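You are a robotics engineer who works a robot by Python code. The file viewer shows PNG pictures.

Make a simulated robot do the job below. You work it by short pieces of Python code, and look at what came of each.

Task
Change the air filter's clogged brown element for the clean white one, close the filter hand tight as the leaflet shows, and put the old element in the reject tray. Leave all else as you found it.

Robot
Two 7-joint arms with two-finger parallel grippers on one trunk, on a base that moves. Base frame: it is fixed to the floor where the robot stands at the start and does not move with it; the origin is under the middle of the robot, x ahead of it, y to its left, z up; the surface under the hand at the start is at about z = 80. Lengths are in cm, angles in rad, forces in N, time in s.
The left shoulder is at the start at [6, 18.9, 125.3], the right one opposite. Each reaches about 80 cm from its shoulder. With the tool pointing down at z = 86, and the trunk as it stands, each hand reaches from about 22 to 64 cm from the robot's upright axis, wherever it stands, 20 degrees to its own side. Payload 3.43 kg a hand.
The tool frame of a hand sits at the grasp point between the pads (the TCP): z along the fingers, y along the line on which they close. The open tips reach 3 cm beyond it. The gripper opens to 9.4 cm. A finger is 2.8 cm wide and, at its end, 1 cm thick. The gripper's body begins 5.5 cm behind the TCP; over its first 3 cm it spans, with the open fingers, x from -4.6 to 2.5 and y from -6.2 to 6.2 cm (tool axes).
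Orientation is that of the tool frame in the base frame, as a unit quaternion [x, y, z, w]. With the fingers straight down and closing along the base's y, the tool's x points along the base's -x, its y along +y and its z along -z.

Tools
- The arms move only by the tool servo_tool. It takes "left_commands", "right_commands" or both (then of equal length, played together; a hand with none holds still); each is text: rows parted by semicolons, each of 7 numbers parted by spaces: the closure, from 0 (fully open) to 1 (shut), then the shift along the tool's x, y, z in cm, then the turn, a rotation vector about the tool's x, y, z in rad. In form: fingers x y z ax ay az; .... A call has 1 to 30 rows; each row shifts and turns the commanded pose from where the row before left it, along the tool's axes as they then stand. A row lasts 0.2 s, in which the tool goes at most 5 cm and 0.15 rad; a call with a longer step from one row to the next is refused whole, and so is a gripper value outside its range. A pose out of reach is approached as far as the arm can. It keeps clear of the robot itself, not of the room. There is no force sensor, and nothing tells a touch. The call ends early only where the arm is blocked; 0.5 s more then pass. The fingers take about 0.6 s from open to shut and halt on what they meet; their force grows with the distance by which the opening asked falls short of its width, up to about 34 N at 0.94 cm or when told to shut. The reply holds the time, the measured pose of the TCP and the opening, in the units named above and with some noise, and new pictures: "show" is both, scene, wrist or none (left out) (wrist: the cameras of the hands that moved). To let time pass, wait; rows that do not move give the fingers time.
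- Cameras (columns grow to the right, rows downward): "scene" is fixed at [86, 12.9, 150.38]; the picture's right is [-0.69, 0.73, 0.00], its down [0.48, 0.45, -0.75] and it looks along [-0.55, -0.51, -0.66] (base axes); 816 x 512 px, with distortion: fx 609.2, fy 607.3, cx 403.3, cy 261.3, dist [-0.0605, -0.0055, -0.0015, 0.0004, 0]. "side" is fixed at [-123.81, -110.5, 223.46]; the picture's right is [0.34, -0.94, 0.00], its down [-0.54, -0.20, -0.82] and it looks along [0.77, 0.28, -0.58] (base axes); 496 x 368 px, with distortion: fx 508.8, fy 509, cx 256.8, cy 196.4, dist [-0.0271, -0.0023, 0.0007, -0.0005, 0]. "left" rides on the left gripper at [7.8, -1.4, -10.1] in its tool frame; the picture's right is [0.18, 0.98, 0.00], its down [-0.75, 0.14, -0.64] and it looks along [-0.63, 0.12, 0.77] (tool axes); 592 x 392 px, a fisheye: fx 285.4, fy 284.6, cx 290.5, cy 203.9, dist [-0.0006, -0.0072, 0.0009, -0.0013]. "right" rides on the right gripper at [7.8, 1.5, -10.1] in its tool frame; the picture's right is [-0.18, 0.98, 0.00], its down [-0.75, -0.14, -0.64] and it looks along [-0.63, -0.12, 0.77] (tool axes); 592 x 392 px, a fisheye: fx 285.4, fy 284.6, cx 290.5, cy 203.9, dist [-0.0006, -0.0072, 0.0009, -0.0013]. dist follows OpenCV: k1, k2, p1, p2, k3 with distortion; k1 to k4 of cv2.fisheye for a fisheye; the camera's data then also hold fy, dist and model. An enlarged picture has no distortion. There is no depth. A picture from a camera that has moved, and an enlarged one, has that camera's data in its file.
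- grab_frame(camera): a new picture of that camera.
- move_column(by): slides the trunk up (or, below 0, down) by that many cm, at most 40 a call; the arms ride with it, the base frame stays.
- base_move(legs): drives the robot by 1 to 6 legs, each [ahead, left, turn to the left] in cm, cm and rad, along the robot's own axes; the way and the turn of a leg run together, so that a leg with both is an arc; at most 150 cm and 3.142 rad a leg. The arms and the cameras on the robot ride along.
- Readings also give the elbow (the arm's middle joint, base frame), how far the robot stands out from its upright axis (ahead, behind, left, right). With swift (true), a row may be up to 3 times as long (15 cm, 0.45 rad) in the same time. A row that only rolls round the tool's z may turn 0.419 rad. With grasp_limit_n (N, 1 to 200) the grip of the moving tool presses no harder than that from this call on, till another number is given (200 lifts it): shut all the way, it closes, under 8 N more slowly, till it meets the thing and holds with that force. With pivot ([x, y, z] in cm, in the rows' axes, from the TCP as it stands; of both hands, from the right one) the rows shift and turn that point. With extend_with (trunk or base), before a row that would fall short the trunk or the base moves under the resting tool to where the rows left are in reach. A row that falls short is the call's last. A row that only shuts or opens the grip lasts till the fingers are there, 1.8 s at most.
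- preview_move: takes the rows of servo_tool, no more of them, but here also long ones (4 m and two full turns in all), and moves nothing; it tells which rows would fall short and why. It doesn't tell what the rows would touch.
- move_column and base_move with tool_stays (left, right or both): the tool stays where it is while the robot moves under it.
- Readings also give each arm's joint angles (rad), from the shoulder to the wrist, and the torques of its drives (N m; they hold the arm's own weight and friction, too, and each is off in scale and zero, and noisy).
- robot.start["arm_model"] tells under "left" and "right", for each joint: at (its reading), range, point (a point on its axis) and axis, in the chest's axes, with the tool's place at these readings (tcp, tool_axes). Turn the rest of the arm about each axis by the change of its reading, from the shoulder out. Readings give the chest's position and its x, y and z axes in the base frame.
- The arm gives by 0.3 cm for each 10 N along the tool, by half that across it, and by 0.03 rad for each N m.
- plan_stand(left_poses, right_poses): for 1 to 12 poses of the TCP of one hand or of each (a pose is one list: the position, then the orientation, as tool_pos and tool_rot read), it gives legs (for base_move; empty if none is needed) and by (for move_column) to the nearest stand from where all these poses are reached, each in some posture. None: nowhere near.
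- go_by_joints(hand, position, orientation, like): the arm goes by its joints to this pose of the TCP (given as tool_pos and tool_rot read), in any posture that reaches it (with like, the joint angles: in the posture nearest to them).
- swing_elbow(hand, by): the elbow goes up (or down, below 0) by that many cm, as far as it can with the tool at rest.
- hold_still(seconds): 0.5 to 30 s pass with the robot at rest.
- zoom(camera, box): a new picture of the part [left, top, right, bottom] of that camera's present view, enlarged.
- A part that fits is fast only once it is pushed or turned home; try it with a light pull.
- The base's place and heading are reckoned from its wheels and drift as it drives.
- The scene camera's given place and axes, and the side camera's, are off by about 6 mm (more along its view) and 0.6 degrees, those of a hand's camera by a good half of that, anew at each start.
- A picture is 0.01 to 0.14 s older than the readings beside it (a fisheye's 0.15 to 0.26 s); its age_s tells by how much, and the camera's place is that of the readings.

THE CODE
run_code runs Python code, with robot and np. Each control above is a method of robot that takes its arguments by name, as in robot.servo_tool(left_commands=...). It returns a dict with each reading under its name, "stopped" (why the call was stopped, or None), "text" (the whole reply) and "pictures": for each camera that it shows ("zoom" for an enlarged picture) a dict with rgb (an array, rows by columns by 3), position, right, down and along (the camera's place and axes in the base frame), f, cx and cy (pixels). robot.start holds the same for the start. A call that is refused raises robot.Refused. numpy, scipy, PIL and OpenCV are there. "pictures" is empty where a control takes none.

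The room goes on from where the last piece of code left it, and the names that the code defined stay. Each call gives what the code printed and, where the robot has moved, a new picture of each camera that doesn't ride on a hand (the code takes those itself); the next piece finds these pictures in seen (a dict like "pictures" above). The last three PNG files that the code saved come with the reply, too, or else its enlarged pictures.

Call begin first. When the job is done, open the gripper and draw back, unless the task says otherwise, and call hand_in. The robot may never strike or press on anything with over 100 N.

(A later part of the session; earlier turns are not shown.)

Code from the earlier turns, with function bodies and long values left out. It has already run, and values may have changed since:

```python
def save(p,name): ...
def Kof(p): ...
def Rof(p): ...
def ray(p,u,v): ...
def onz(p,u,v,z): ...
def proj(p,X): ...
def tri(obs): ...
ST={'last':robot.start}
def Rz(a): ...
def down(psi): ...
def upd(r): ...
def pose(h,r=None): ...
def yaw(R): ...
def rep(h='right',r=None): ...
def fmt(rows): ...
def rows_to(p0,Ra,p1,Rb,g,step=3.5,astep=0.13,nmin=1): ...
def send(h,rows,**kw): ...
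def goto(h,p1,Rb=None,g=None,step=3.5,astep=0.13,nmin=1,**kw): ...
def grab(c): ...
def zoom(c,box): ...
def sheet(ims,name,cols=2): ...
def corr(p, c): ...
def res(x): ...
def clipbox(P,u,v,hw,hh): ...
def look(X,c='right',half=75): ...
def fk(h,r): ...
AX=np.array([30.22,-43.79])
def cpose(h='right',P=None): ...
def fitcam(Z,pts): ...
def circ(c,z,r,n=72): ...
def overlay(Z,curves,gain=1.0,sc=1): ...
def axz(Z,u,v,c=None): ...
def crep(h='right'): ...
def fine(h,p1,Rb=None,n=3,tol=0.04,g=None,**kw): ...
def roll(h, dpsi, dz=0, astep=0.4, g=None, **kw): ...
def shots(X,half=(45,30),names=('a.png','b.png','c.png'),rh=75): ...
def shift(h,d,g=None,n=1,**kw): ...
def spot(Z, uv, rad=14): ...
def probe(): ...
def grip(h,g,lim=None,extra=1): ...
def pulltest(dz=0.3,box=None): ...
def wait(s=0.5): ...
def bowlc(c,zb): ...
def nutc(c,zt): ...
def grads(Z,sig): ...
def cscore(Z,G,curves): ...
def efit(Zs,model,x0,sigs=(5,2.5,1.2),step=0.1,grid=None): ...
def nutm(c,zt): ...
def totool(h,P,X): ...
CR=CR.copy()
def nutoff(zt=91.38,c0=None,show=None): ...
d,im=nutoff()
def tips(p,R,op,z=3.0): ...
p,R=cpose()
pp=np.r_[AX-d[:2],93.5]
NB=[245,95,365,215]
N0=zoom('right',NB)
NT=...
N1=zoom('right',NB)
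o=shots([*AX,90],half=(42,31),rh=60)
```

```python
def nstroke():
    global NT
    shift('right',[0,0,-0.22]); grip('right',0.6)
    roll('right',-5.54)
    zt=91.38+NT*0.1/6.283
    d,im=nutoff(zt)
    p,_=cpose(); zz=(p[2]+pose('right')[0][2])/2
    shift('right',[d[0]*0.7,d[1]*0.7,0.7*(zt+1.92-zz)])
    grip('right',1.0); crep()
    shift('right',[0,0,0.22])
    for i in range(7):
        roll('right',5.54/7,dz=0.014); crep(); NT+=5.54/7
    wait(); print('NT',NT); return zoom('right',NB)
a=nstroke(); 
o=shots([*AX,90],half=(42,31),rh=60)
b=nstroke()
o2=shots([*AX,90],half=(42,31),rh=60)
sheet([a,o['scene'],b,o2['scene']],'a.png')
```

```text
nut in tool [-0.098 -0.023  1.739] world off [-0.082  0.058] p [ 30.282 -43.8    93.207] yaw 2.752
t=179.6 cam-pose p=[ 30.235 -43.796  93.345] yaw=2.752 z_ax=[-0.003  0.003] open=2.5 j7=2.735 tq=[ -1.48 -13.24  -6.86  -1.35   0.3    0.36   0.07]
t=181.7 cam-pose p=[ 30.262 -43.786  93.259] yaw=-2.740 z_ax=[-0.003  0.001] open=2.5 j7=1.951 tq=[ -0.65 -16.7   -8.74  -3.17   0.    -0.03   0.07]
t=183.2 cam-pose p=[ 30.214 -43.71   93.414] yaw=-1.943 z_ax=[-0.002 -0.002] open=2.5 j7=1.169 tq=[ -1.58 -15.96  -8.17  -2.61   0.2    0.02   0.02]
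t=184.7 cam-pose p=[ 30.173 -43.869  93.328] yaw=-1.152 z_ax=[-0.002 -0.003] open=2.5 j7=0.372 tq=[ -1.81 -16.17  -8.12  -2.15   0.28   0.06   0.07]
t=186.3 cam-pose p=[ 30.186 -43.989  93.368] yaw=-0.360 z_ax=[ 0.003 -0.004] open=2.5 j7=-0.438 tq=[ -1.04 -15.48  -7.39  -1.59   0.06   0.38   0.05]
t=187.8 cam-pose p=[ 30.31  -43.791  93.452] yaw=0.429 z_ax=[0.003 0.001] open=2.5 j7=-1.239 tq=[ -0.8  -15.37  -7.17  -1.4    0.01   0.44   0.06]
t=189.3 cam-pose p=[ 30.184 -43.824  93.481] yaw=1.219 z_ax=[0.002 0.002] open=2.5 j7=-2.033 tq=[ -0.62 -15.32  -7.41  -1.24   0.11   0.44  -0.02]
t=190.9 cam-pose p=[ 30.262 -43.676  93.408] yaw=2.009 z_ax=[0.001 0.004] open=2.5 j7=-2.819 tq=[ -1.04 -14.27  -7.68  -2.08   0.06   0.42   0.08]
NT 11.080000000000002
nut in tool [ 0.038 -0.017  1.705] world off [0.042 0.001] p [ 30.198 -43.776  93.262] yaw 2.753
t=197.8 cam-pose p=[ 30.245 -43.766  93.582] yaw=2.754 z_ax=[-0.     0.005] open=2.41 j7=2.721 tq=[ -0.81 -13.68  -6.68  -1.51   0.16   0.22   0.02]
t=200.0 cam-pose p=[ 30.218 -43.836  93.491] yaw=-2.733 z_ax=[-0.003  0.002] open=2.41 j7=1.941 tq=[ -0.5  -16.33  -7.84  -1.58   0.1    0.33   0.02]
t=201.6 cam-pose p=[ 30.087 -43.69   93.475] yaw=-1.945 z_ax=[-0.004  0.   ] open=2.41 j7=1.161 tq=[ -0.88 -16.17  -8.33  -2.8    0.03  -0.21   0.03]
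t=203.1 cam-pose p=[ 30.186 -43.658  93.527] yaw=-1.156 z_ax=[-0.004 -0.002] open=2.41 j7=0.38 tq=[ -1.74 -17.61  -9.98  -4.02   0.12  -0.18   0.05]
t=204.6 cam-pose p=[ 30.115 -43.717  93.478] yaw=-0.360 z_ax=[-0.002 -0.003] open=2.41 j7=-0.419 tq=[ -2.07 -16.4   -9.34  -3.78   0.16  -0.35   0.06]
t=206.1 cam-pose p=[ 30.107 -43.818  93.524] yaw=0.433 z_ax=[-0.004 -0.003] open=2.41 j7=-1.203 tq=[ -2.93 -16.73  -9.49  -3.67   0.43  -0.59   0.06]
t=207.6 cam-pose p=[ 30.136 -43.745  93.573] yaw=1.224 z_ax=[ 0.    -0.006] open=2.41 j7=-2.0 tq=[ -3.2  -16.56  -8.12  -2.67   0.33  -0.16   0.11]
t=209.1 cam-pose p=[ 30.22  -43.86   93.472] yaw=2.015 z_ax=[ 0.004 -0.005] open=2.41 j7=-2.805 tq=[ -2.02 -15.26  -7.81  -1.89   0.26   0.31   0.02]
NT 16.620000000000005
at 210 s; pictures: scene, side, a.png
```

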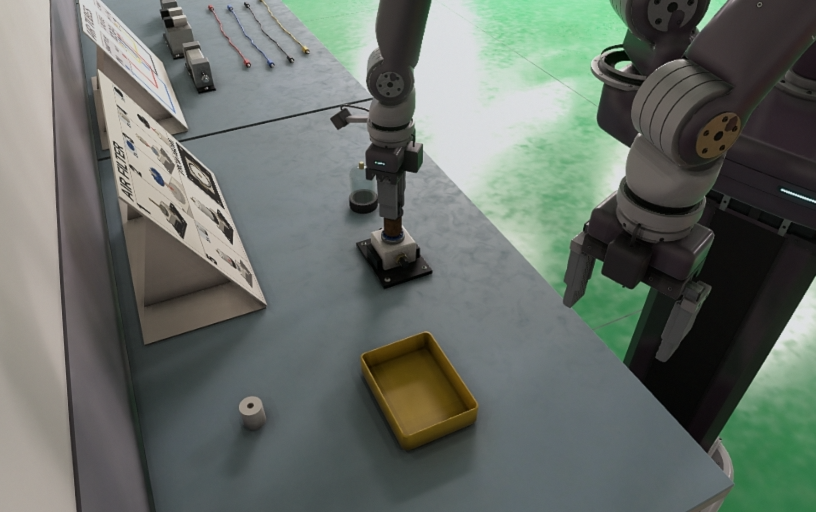

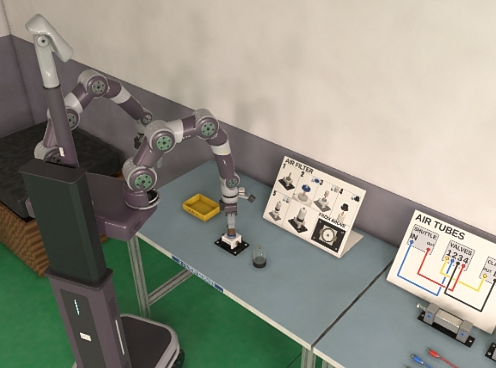

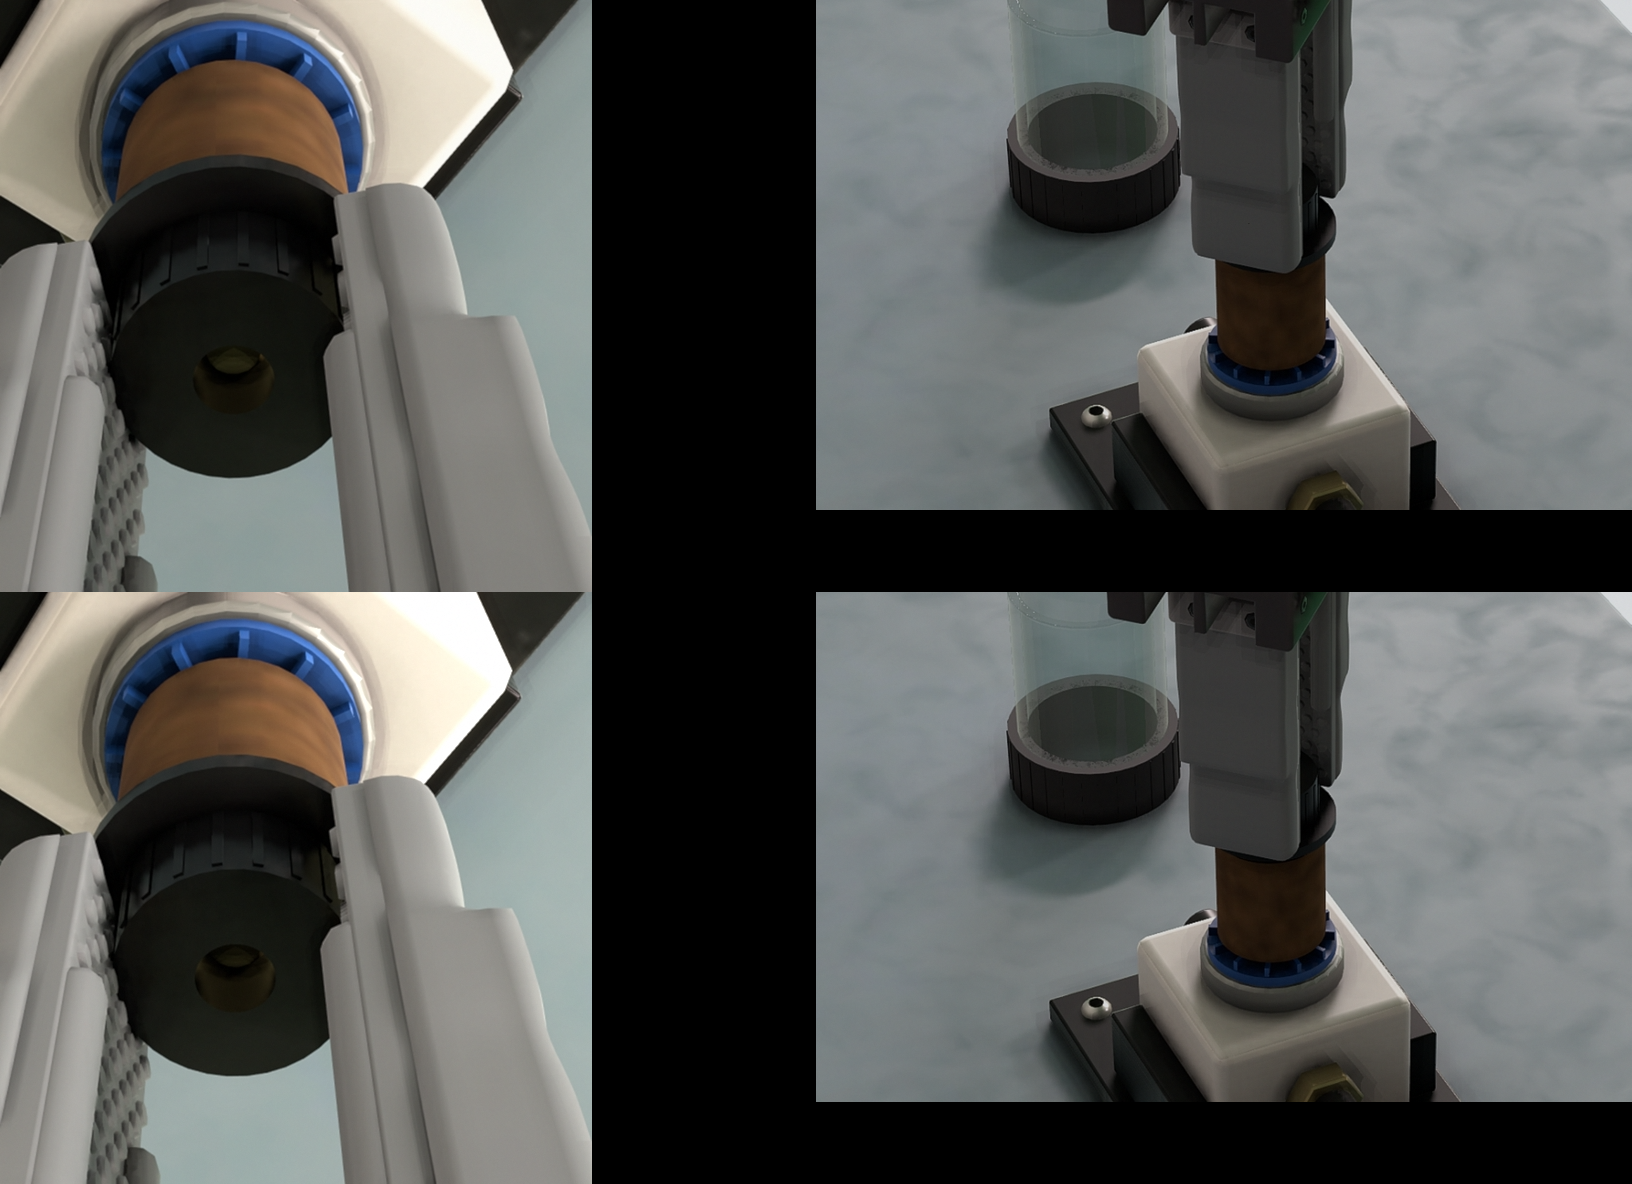

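```python
a=nstroke(); 
o=shots([*AX,90],half=(42,31),rh=60)
sheet([a,o['scene']],'a.png')
```

```text
nut in tool [-0.051  0.033  1.855] world off [-0.06  -0.011] p [ 30.361 -43.623  93.499] yaw 2.755
t=215.7 cam-pose p=[ 30.357 -43.729  93.465] yaw=2.756 z_ax=[ 0.001 -0.002] open=2.45 j7=2.738 tq=[ -1.25 -13.25  -6.26  -1.13   0.25   0.32   0.06]
t=217.7 cam-pose p=[ 30.303 -43.744  93.607] yaw=-2.735 z_ax=[0.002 0.   ] open=2.45 j7=1.925 tq=[ -0.4  -14.43  -7.29  -1.26   0.14   0.56   0.04]
t=219.2 cam-pose p=[ 30.247 -43.691  93.531] yaw=-1.945 z_ax=[0.003 0.003] open=2.45 j7=1.133 tq=[ -0.51 -15.01  -7.35  -1.42   0.02   0.48  -0.03]
t=220.7 cam-pose p=[ 30.093 -43.711  93.581] yaw=-1.151 z_ax=[-0.001  0.005] open=2.45 j7=0.351 tq=[ -0.89 -16.37  -8.97  -3.43   0.11  -0.18  -0.02]
t=222.2 cam-pose p=[ 30.096 -43.761  93.62 ] yaw=-0.358 z_ax=[-0.003  0.   ] open=2.45 j7=-0.436 tq=[ -1.08 -15.47  -8.39  -2.92   0.11  -0.46   0.03]
t=223.7 cam-pose p=[ 30.134 -43.765  93.538] yaw=0.435 z_ax=[-0.004 -0.001] open=2.45 j7=-1.211 tq=[ -2.22 -14.98  -7.82  -2.04   0.3    0.09   0.04]
t=225.2 cam-pose p=[ 30.327 -43.861  93.666] yaw=1.222 z_ax=[-0.001 -0.001] open=2.45 j7=-2.007 tq=[ -2.27 -14.31  -7.57  -2.26   0.28   0.11   0.04]
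t=226.8 cam-pose p=[ 30.215 -43.919  93.617] yaw=2.025 z_ax=[ 0.002 -0.001] open=2.45 j7=-2.819 tq=[ -1.25 -13.92  -6.8   -0.98   0.01   0.57   0.01]
NT 22.160000000000007
at 227 s; pictures: scene, side, a.png
```

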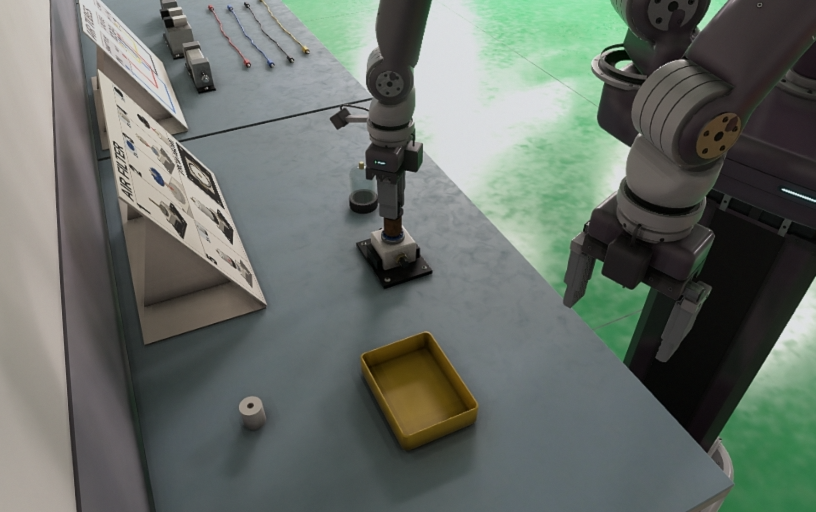

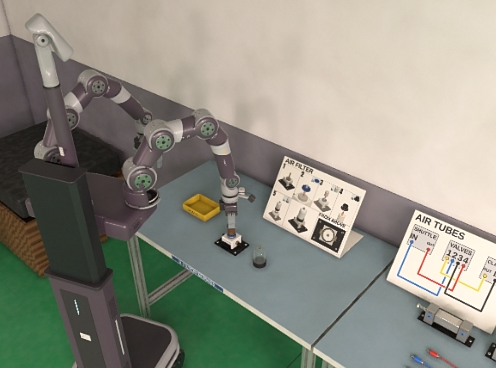

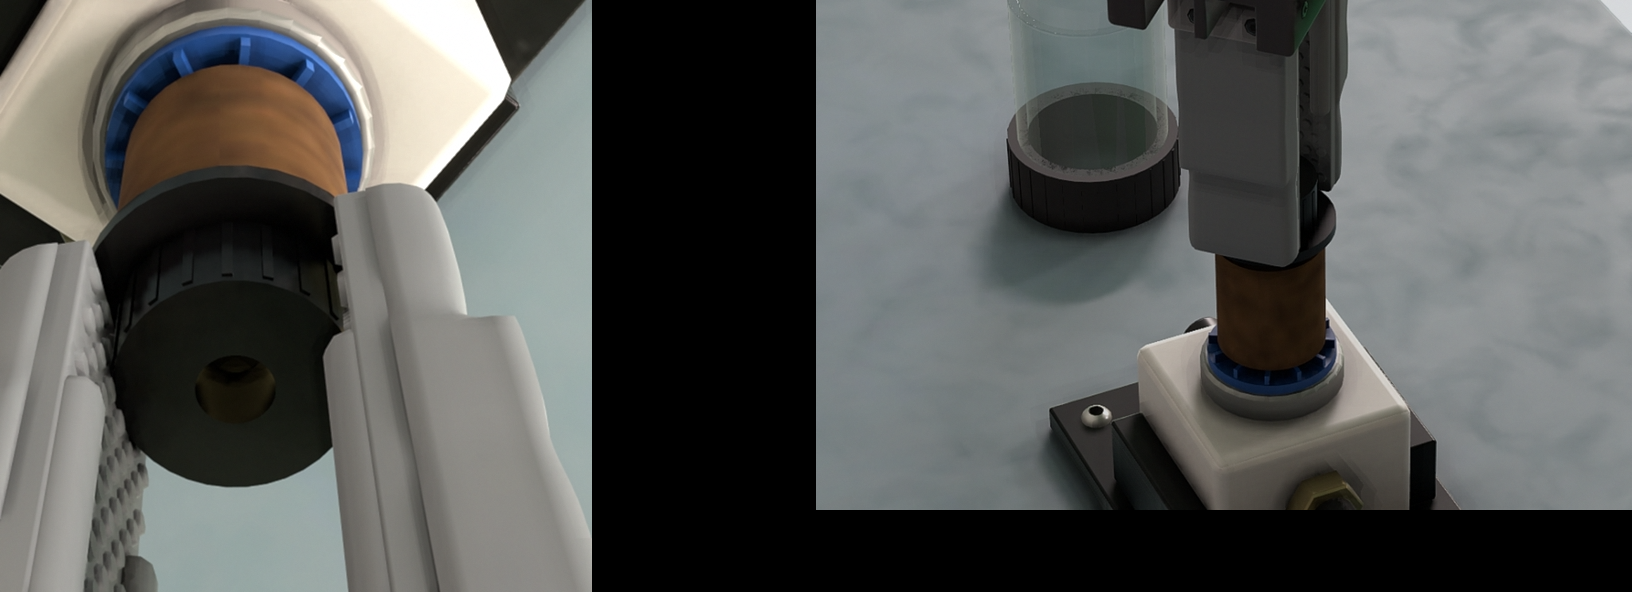

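```python
a,b=pulltest(0.3,NB); wait(); crep(); b=zoom('right',NB)
sheet([a,b],'a.png')
```

```text
t=227.3 cam-pose p=[ 30.212 -43.922  93.615] yaw=2.025 z_ax=[ 0.002 -0.001] open=2.45 j7=-2.82 tq=[ -0.49 -13.96  -6.6   -0.56   0.02   0.47   0.09]
t=227.7 cam-pose p=[ 30.211 -43.919  93.617] yaw=2.025 z_ax=[ 0.002 -0.001] open=2.45 j7=-2.819 tq=[ -1.06 -16.96  -8.35  -1.62   0.06   0.58   0.09]
t=228.2 cam-pose p=[ 30.214 -43.923  93.623] yaw=2.025 z_ax=[ 0.002 -0.002] open=2.45 j7=-2.819 tq=[ -0.67 -16.62  -8.34  -0.79   0.08   0.83   0.  ]
at 228 s; pictures: scene, side, a.png
```

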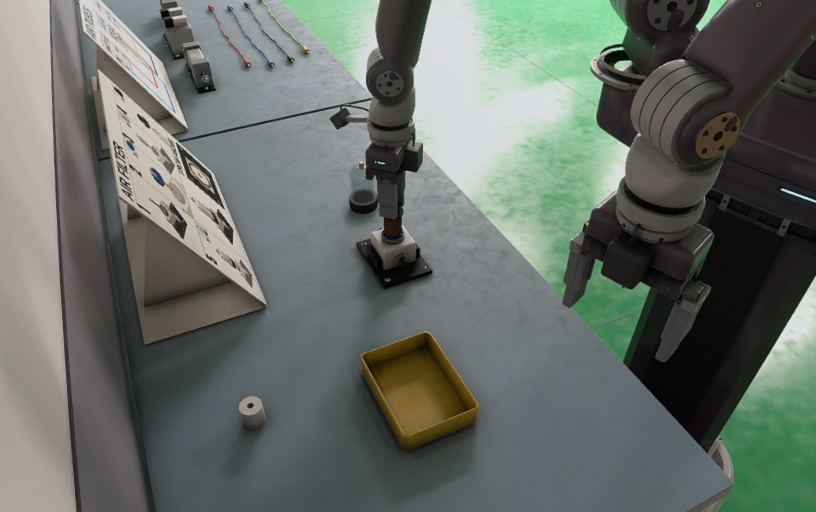

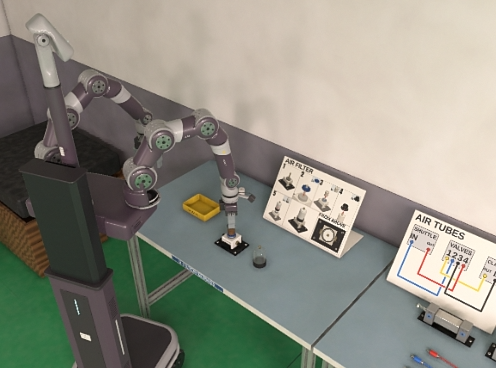

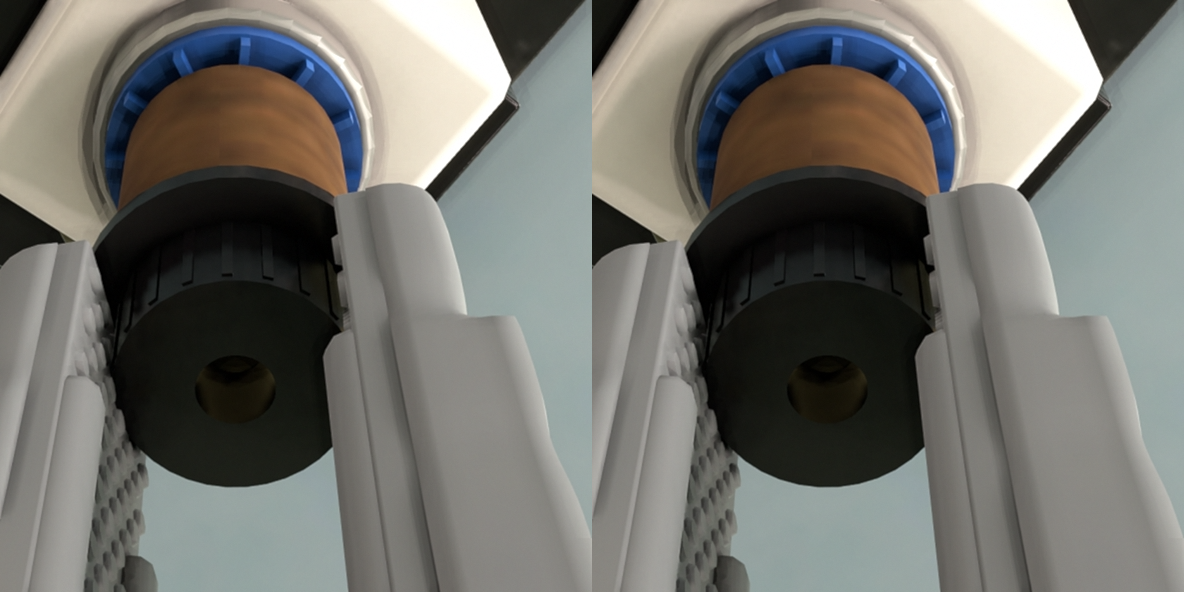

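```python
shift('right',[0,0,-0.12])
a=nstroke(); 
a,b=pulltest(0.3,NB); wait(); crep(); b=zoom('right',NB)
o=shots([*AX,90],half=(42,31),rh=60)
sheet([a,b,o['scene'],o['side']],'a.png')
```

```text
nut in tool [-0.047 -0.053  1.993] world off [-0.024  0.067] p [ 30.265 -43.734  93.726] yaw 2.758
t=235.0 cam-pose p=[ 30.141 -43.687  93.646] yaw=2.759 z_ax=[ 0.003 -0.   ] open=2.48 j7=2.723 tq=[ -1.72 -13.08  -6.39  -1.49   0.16   0.17   0.09]
t=237.0 cam-pose p=[ 30.157 -43.735  93.621] yaw=-2.732 z_ax=[0.003 0.001] open=2.48 j7=1.925 tq=[ -1.08 -14.69  -7.04  -1.61   0.07   0.66  -0.05]
t=238.5 cam-pose p=[ 30.187 -43.776  93.717] yaw=-1.938 z_ax=[-0.002  0.   ] open=2.48 j7=1.15 tq=[ -1.97 -15.32  -7.    -0.09   0.39   0.87   0.09]
t=240.0 cam-pose p=[ 30.203 -43.764  93.656] yaw=-1.146 z_ax=[-0.003 -0.005] open=2.48 j7=0.375 tq=[ -1.71 -13.53  -6.6   -0.34   0.14   1.13   0.06]
t=241.8 cam-pose p=[ 30.092 -43.73   93.843] yaw=-0.353 z_ax=[-0.001 -0.002] open=2.48 j7=-0.443 tq=[ -1.4  -12.22  -6.07  -1.24   0.2    0.69  -0.03]
t=243.3 cam-pose p=[ 30.147 -43.7    93.881] yaw=0.434 z_ax=[ 0.005 -0.005] open=2.48 j7=-1.243 tq=[ -0.52 -12.36  -4.78   0.24   0.14   0.93   0.06]
t=244.8 cam-pose p=[ 30.229 -43.731  93.906] yaw=1.229 z_ax=[ 0.002 -0.   ] open=2.48 j7=-2.033 tq=[ -0.98 -12.59  -5.62  -0.71   0.2    0.58   0.03]
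t=246.3 cam-pose p=[ 30.143 -43.77   93.849] yaw=2.024 z_ax=[-0.002 -0.005] open=2.48 j7=-2.8 tq=[ -1.99 -13.61  -6.25  -0.89   0.2    0.43   0.07]
NT 27.70000000000001
t=246.8 cam-pose p=[ 30.146 -43.768  93.865] yaw=2.024 z_ax=[-0.002 -0.005] open=2.48 j7=-2.798 tq=[ -1.69 -13.28  -6.05  -0.61   0.25   0.51   0.04]
t=247.2 cam-pose p=[ 30.164 -43.615  93.976] yaw=2.023 z_ax=[-0.002 -0.001] open=2.48 j7=-2.805 tq=[ -1.13 -13.38  -6.17  -0.66   0.17   0.55   0.06]
t=247.7 cam-pose p=[ 30.169 -43.616  93.985] yaw=2.023 z_ax=[-0.002 -0.001] open=2.48 j7=-2.806 tq=[ -1.01 -12.8   -6.33  -0.8    0.14   0.6    0.09]
at 248 s; pictures: scene, side, a.png
```

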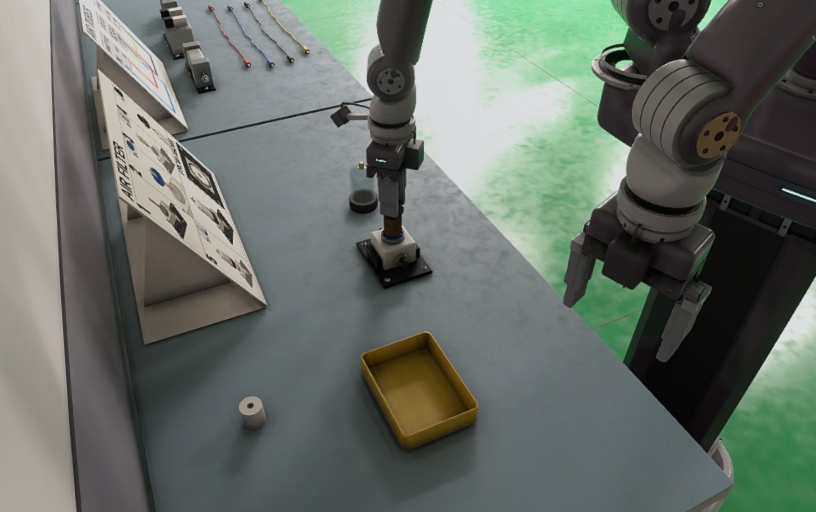

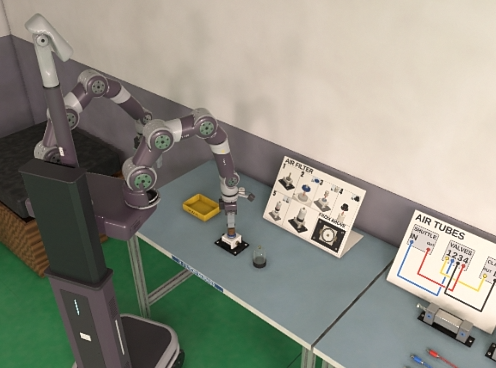

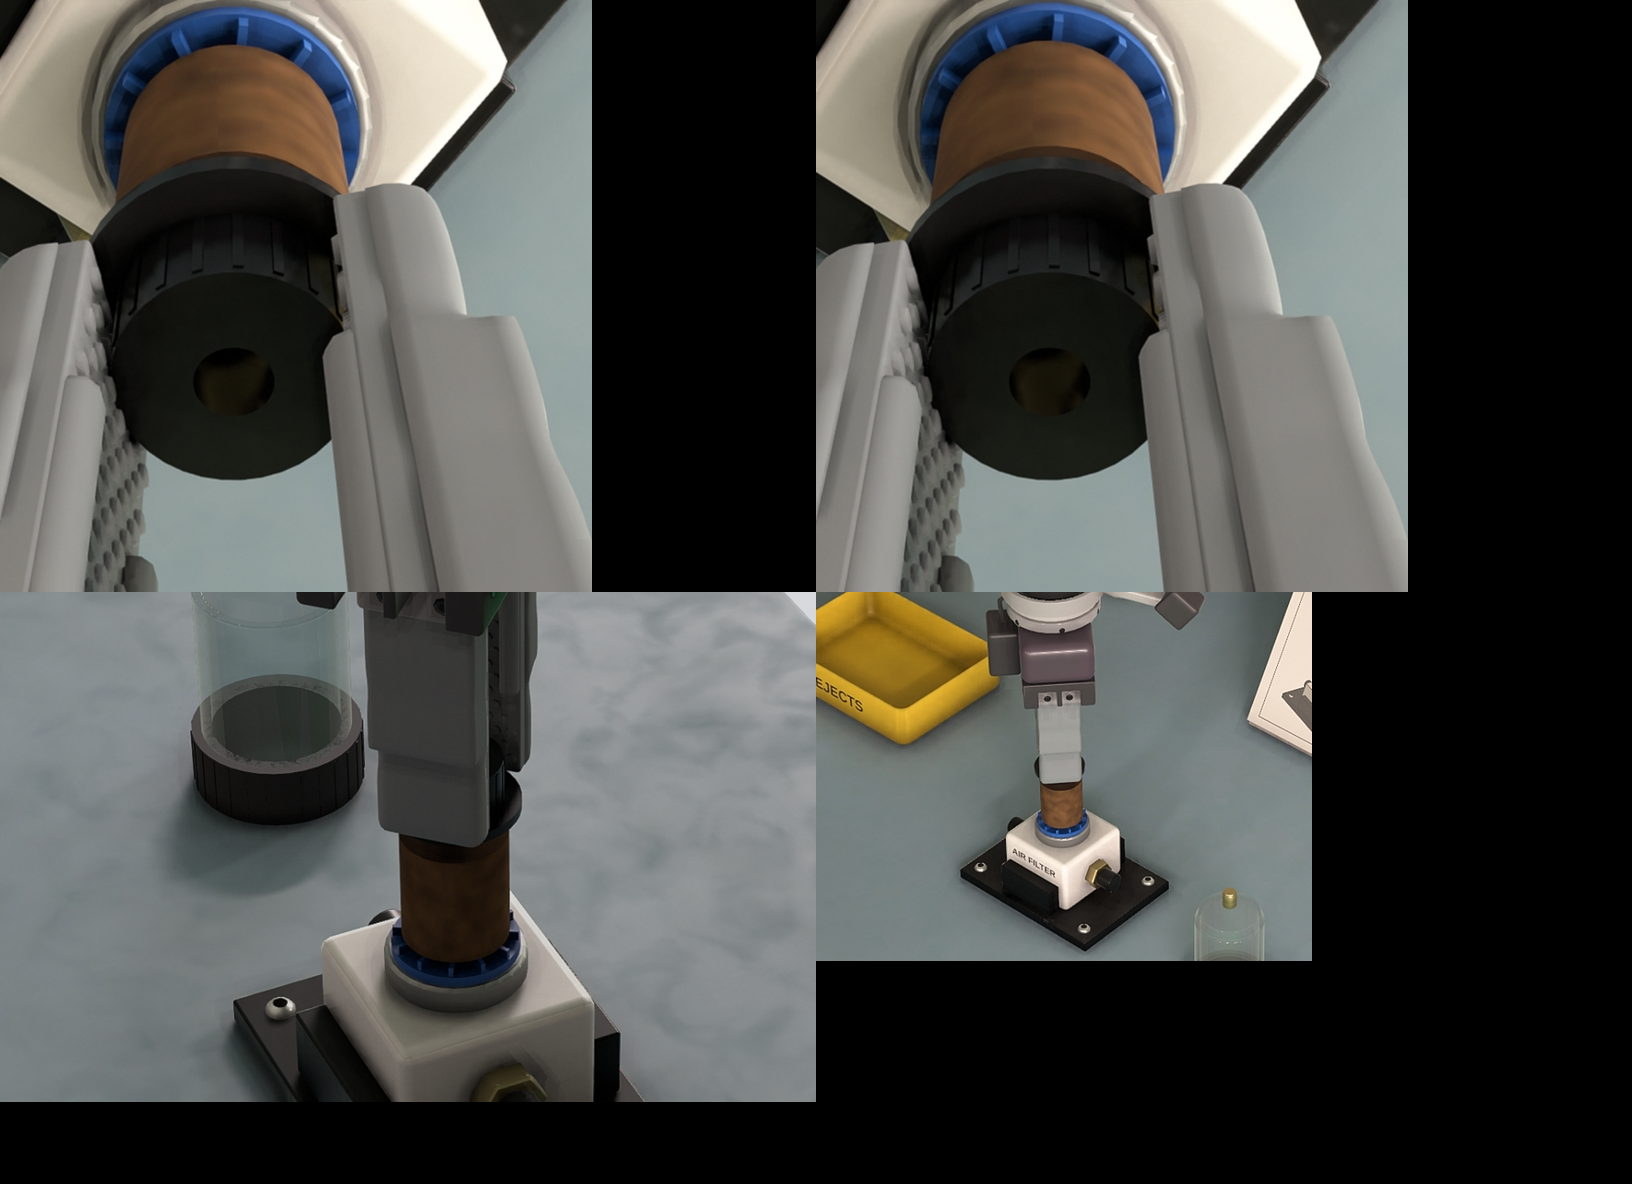

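```python
for i in range(4):
    shift('right',[0,0,0.3]); crep()
    if ST['last']['right_joint torques'][1]<-17.5: print('load');break
else:
    shift('right',[0,0,3],n=3); crep()
wait(); b=zoom('right',NB)
o=shots([*AX,90],half=(42,31),rh=60)
sheet([b,o['right'],o['scene'],o['side']],'a.png')
```

```text
t=248.3 cam-pose p=[ 30.044 -43.582  94.529] yaw=2.021 z_ax=[-0.002  0.001] open=2.48 j7=-2.81 tq=[ -0.45 -13.42  -6.82  -2.27   0.07  -0.03   0.12]
t=249.0 cam-pose p=[ 30.166 -43.614  94.815] yaw=2.021 z_ax=[-0.002 -0.003] open=2.48 j7=-2.808 tq=[ -1.18 -13.68  -7.02  -1.88   0.12   0.     0.1 ]
t=249.5 cam-pose p=[ 30.246 -43.647  95.023] yaw=2.021 z_ax=[-0.    -0.001] open=2.48 j7=-2.808 tq=[ -0.89 -12.96  -7.25  -2.32   0.07   0.08   0.08]
t=250.1 cam-pose p=[ 30.201 -43.521  95.353] yaw=2.021 z_ax=[-0.001 -0.001] open=2.48 j7=-2.808 tq=[ -0.78 -12.96  -7.23  -2.14   0.14   0.04   0.06]
t=251.0 cam-pose p=[ 30.061 -43.628  98.49 ] yaw=2.021 z_ax=[-0.003 -0.001] open=2.48 j7=-2.808 tq=[ -0.8  -12.01  -7.32  -2.7    0.15   0.06   0.05]
at 251 s; pictures: scene, side, a.png
```

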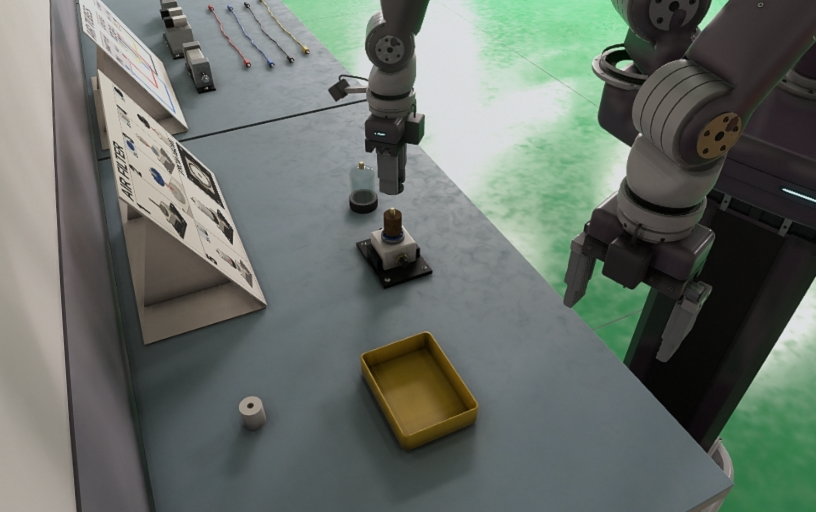

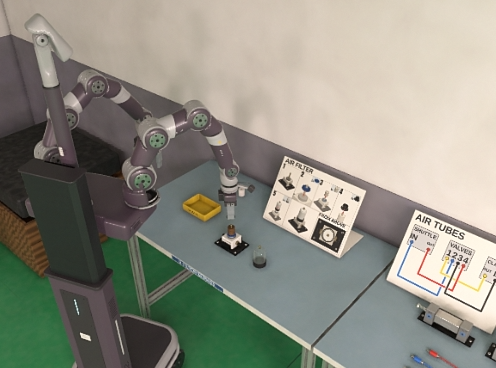

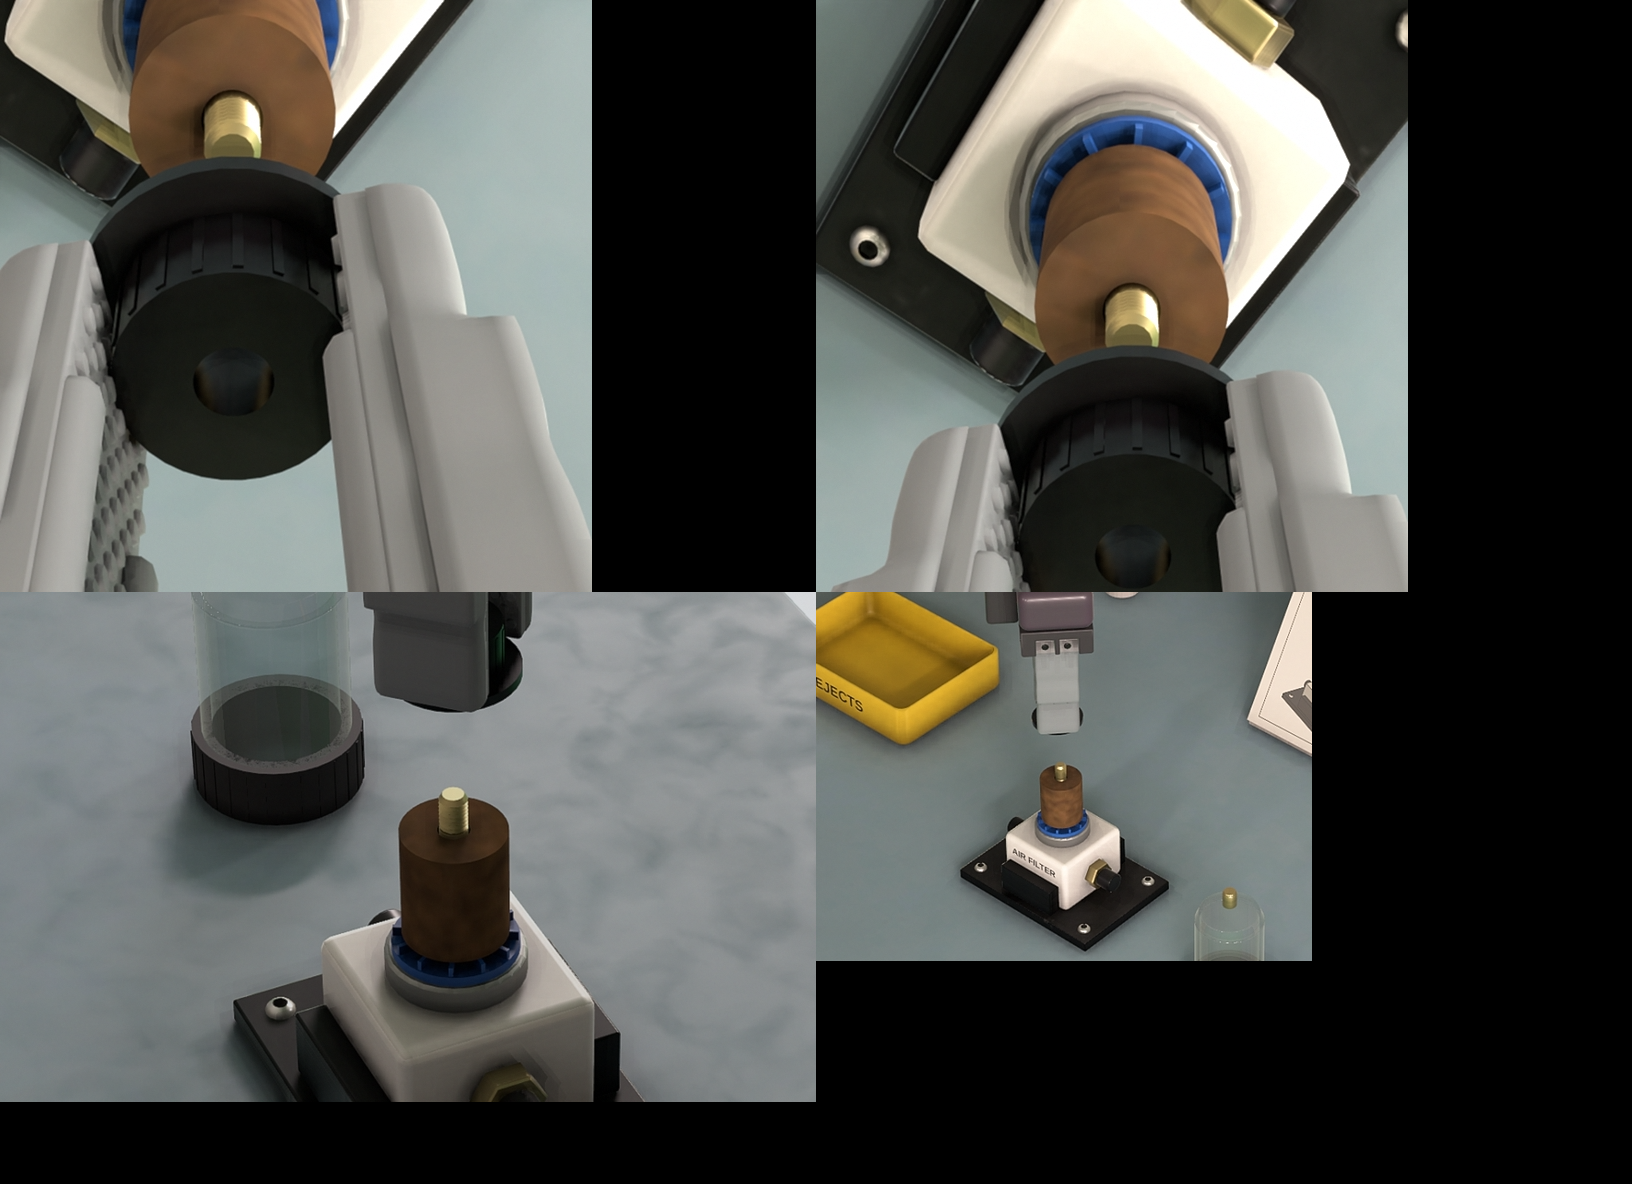

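```python
ZE=o['scene']; print('stem top',axz(ZE,453.5,796-592),'el top',axz(ZE,454,829-592),axz(ZE,399,829-592),axz(ZE,439,815-592),axz(ZE,468,815-592))
NUT=np.array([36.,-57.])
roll('right',-2.42)
goto('right',[*NUT,98],down(-0.4)); goto('right',[*NUT,84.6],down(-0.4),step=2.5); wait(); crep()
def touch(h='right',step=0.2,n=8,thr=1.8):
    t0=np.mean([wait()[h+'_joint torques'][1] for _ in range(2)])
    for i in range(n):
        shift(h,[0,0,-step]); p,R=crep()
        if ST['last'][h+'_joint torques'][1]>t0+thr: return True
    return False
print(touch())
o=shots([*NUT,82],half=(42,31),rh=60)
sheet([o['right'],o['scene'],o['side']],'a.png')
```

```text
stem top (np.float64(90.91), -0.0) el top (np.float64(89.79), -0.0) (np.float64(89.84), 1.49) (np.float64(90.28), 0.4) (np.float64(90.26), -0.39)
t=257.1 cam-pose p=[ 35.872 -57.179  84.443] yaw=-0.398 z_ax=[0.003 0.001] open=2.48 j7=-0.515 tq=[ -0.86 -18.88  -8.1   -3.46   0.13   0.03   0.03]
t=258.7 cam-pose p=[ 35.959 -57.187  84.391] yaw=-0.397 z_ax=[ 0.003 -0.001] open=2.48 j7=-0.515 tq=[ -0.37 -18.34  -8.31  -3.49   0.2   -0.03   0.  ]
t=259.2 cam-pose p=[ 36.001 -57.236  84.063] yaw=-0.396 z_ax=[0.002 0.002] open=2.48 j7=-0.515 tq=[ -0.93 -18.18  -8.28  -3.41   0.09  -0.06   0.1 ]
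t=259.7 cam-pose p=[ 35.942 -57.134  83.895] yaw=-0.399 z_ax=[0.003 0.001] open=2.48 j7=-0.515 tq=[ -0.53 -18.46  -8.14  -3.88   0.11  -0.07   0.06]
t=260.3 cam-pose p=[ 35.987 -57.241  83.792] yaw=-0.397 z_ax=[0.003 0.001] open=2.48 j7=-0.515 tq=[ -0.86 -18.83  -8.13  -3.53   0.12  -0.08   0.07]
t=260.9 cam-pose p=[ 36.058 -57.224  83.453] yaw=-0.398 z_ax=[ 0.003 -0.001] open=2.48 j7=-0.515 tq=[ -0.79 -19.29  -7.86  -3.39   0.05   0.03   0.08]
t=261.2 cam-pose p=[ 35.945 -57.242  83.479] yaw=-0.399 z_ax=[ 0.003 -0.002] open=2.48 j7=-0.513 tq=[ -0.45 -17.44  -7.41  -2.54   0.07   0.13   0.06]
t=261.7 cam-pose p=[ 35.939 -57.213  83.485] yaw=-0.399 z_ax=[ 0.002 -0.004] open=2.47 j7=-0.51 tq=[ -2.28 -14.59  -5.69  -1.65   0.43   0.05   0.05]
True
at 262 s; pictures: scene, side, a.png
```

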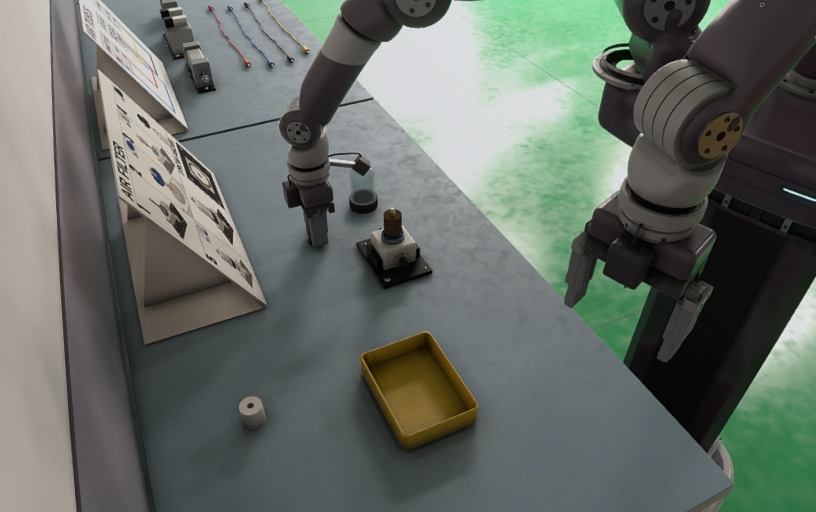

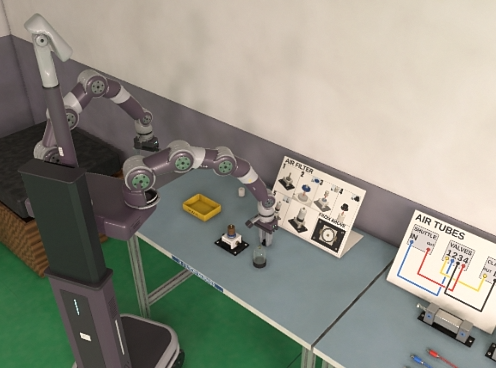

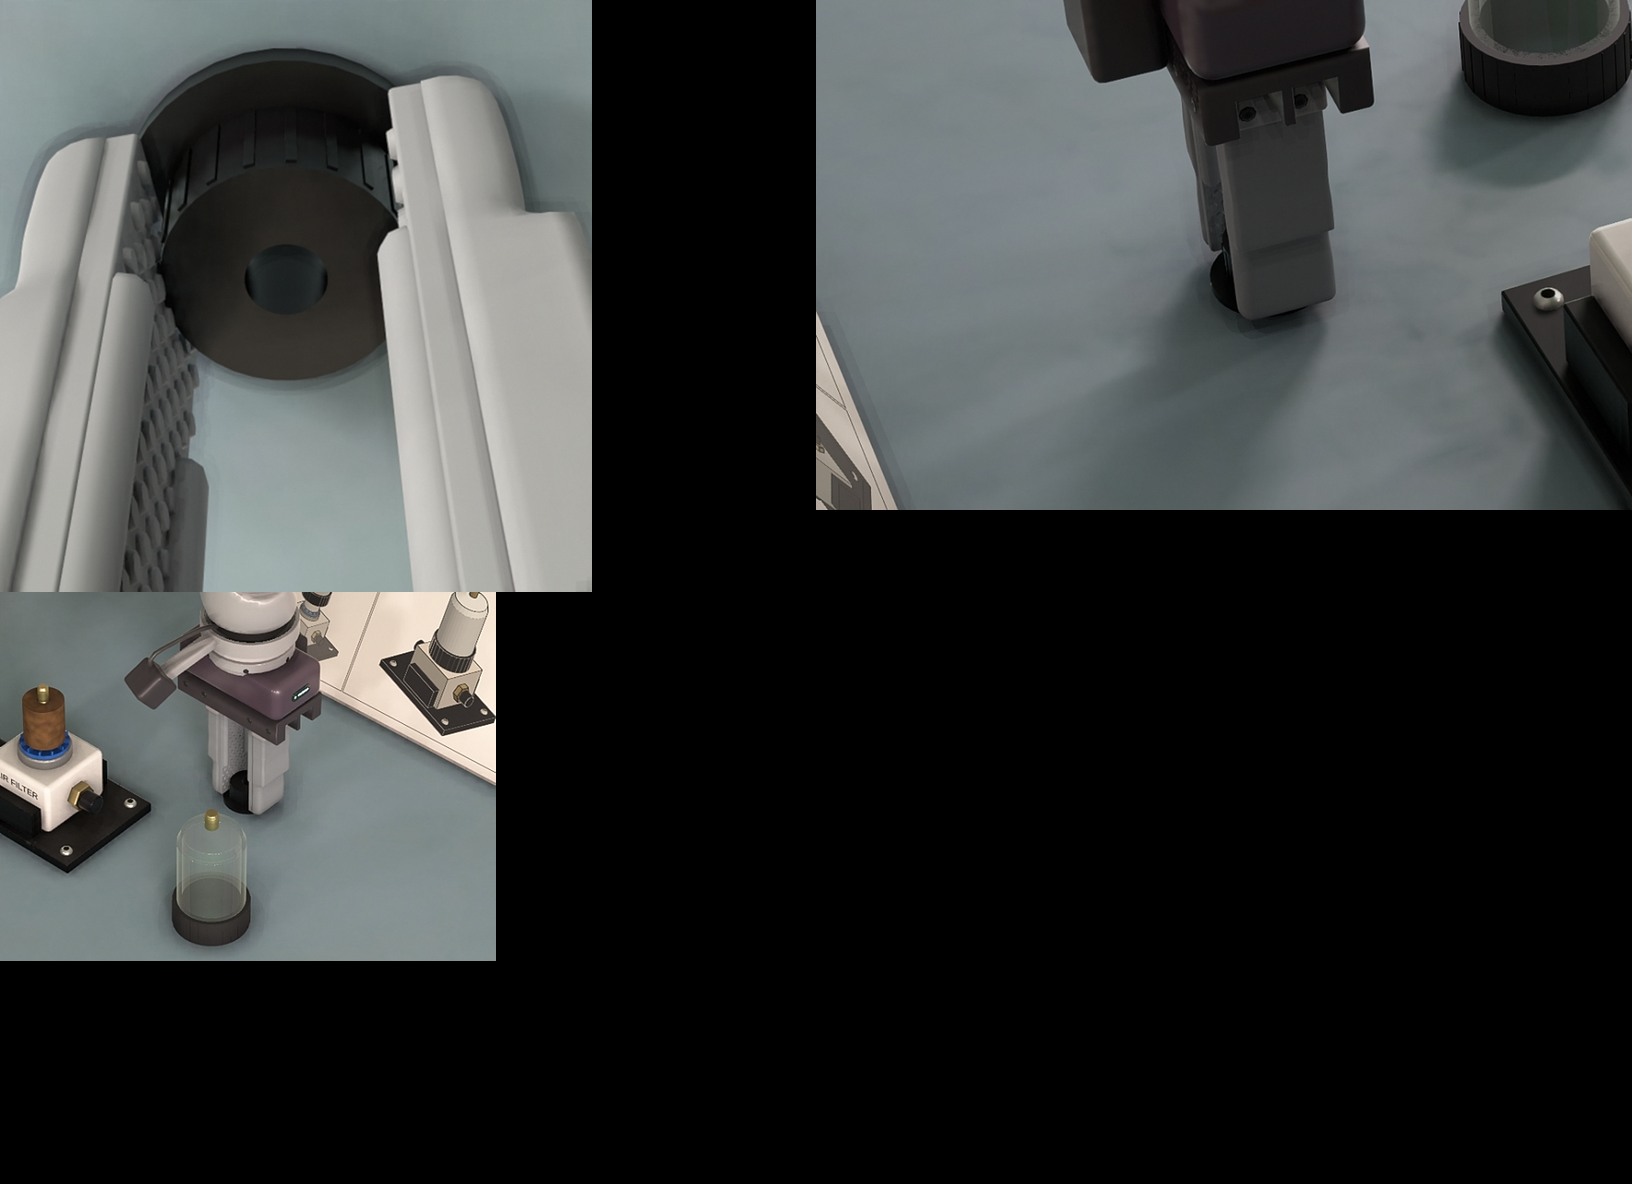

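```python
shift('right',[0,0,0.25]); grip('right',0.5,extra=2); wait(); NT0=zoom('right',NB)
shift('right',[0,0,14],n=6)
goto('right',[*AX,97.5],down(0.65)); goto('right',[*AX,94],down(0.65))
def elm(c,zt): return [circ(c,zt,1.5,72),circ(c,zt,0.45,24)]
def eloff(zt,c0,model=None,half=60,grid=0.4):
    model=model or elm
    wait(); P,Z=look([*c0,zt-1.2],'right',half); q=corr(Z,CR)
    x=efit([q],lambda x:model(x,zt),c0,grid=grid)
    p,R=cpose('right',P); t=R.T@(np.r_[x,zt]-p); d=R@np.r_[t[:2],0]
    print('obj',x,'in tool',t,'world off',d[:2],'p',p,'yaw',round(yaw(R),3),R[:2,2])
    return d,overlay(q,model(x,zt),gain=1.4)
d,im0=eloff(89.8,AX)
shift('right',[d[0],d[1],90.7-cpose()[0][2]],n=3)
d,im=eloff(89.8,AX)
o=shots([*AX,90],half=(42,31),rh=60)
sheet([im0,im,o['scene'],o['side']],'a.png')
```

```text
obj [ 30.262 -43.855] in tool [-0.181 -0.11   4.25 ] world off [0.21  0.021] p [ 30.067 -43.87   94.05 ] yaw 0.646 [-0.003 -0.001]
obj [ 30.212 -43.781] in tool [0.146 0.067 0.836] world off [-0.157 -0.035] p [ 30.373 -43.746  90.636] yaw 0.648 [-0.004 -0.001]
at 270 s; pictures: scene, side, a.png
```

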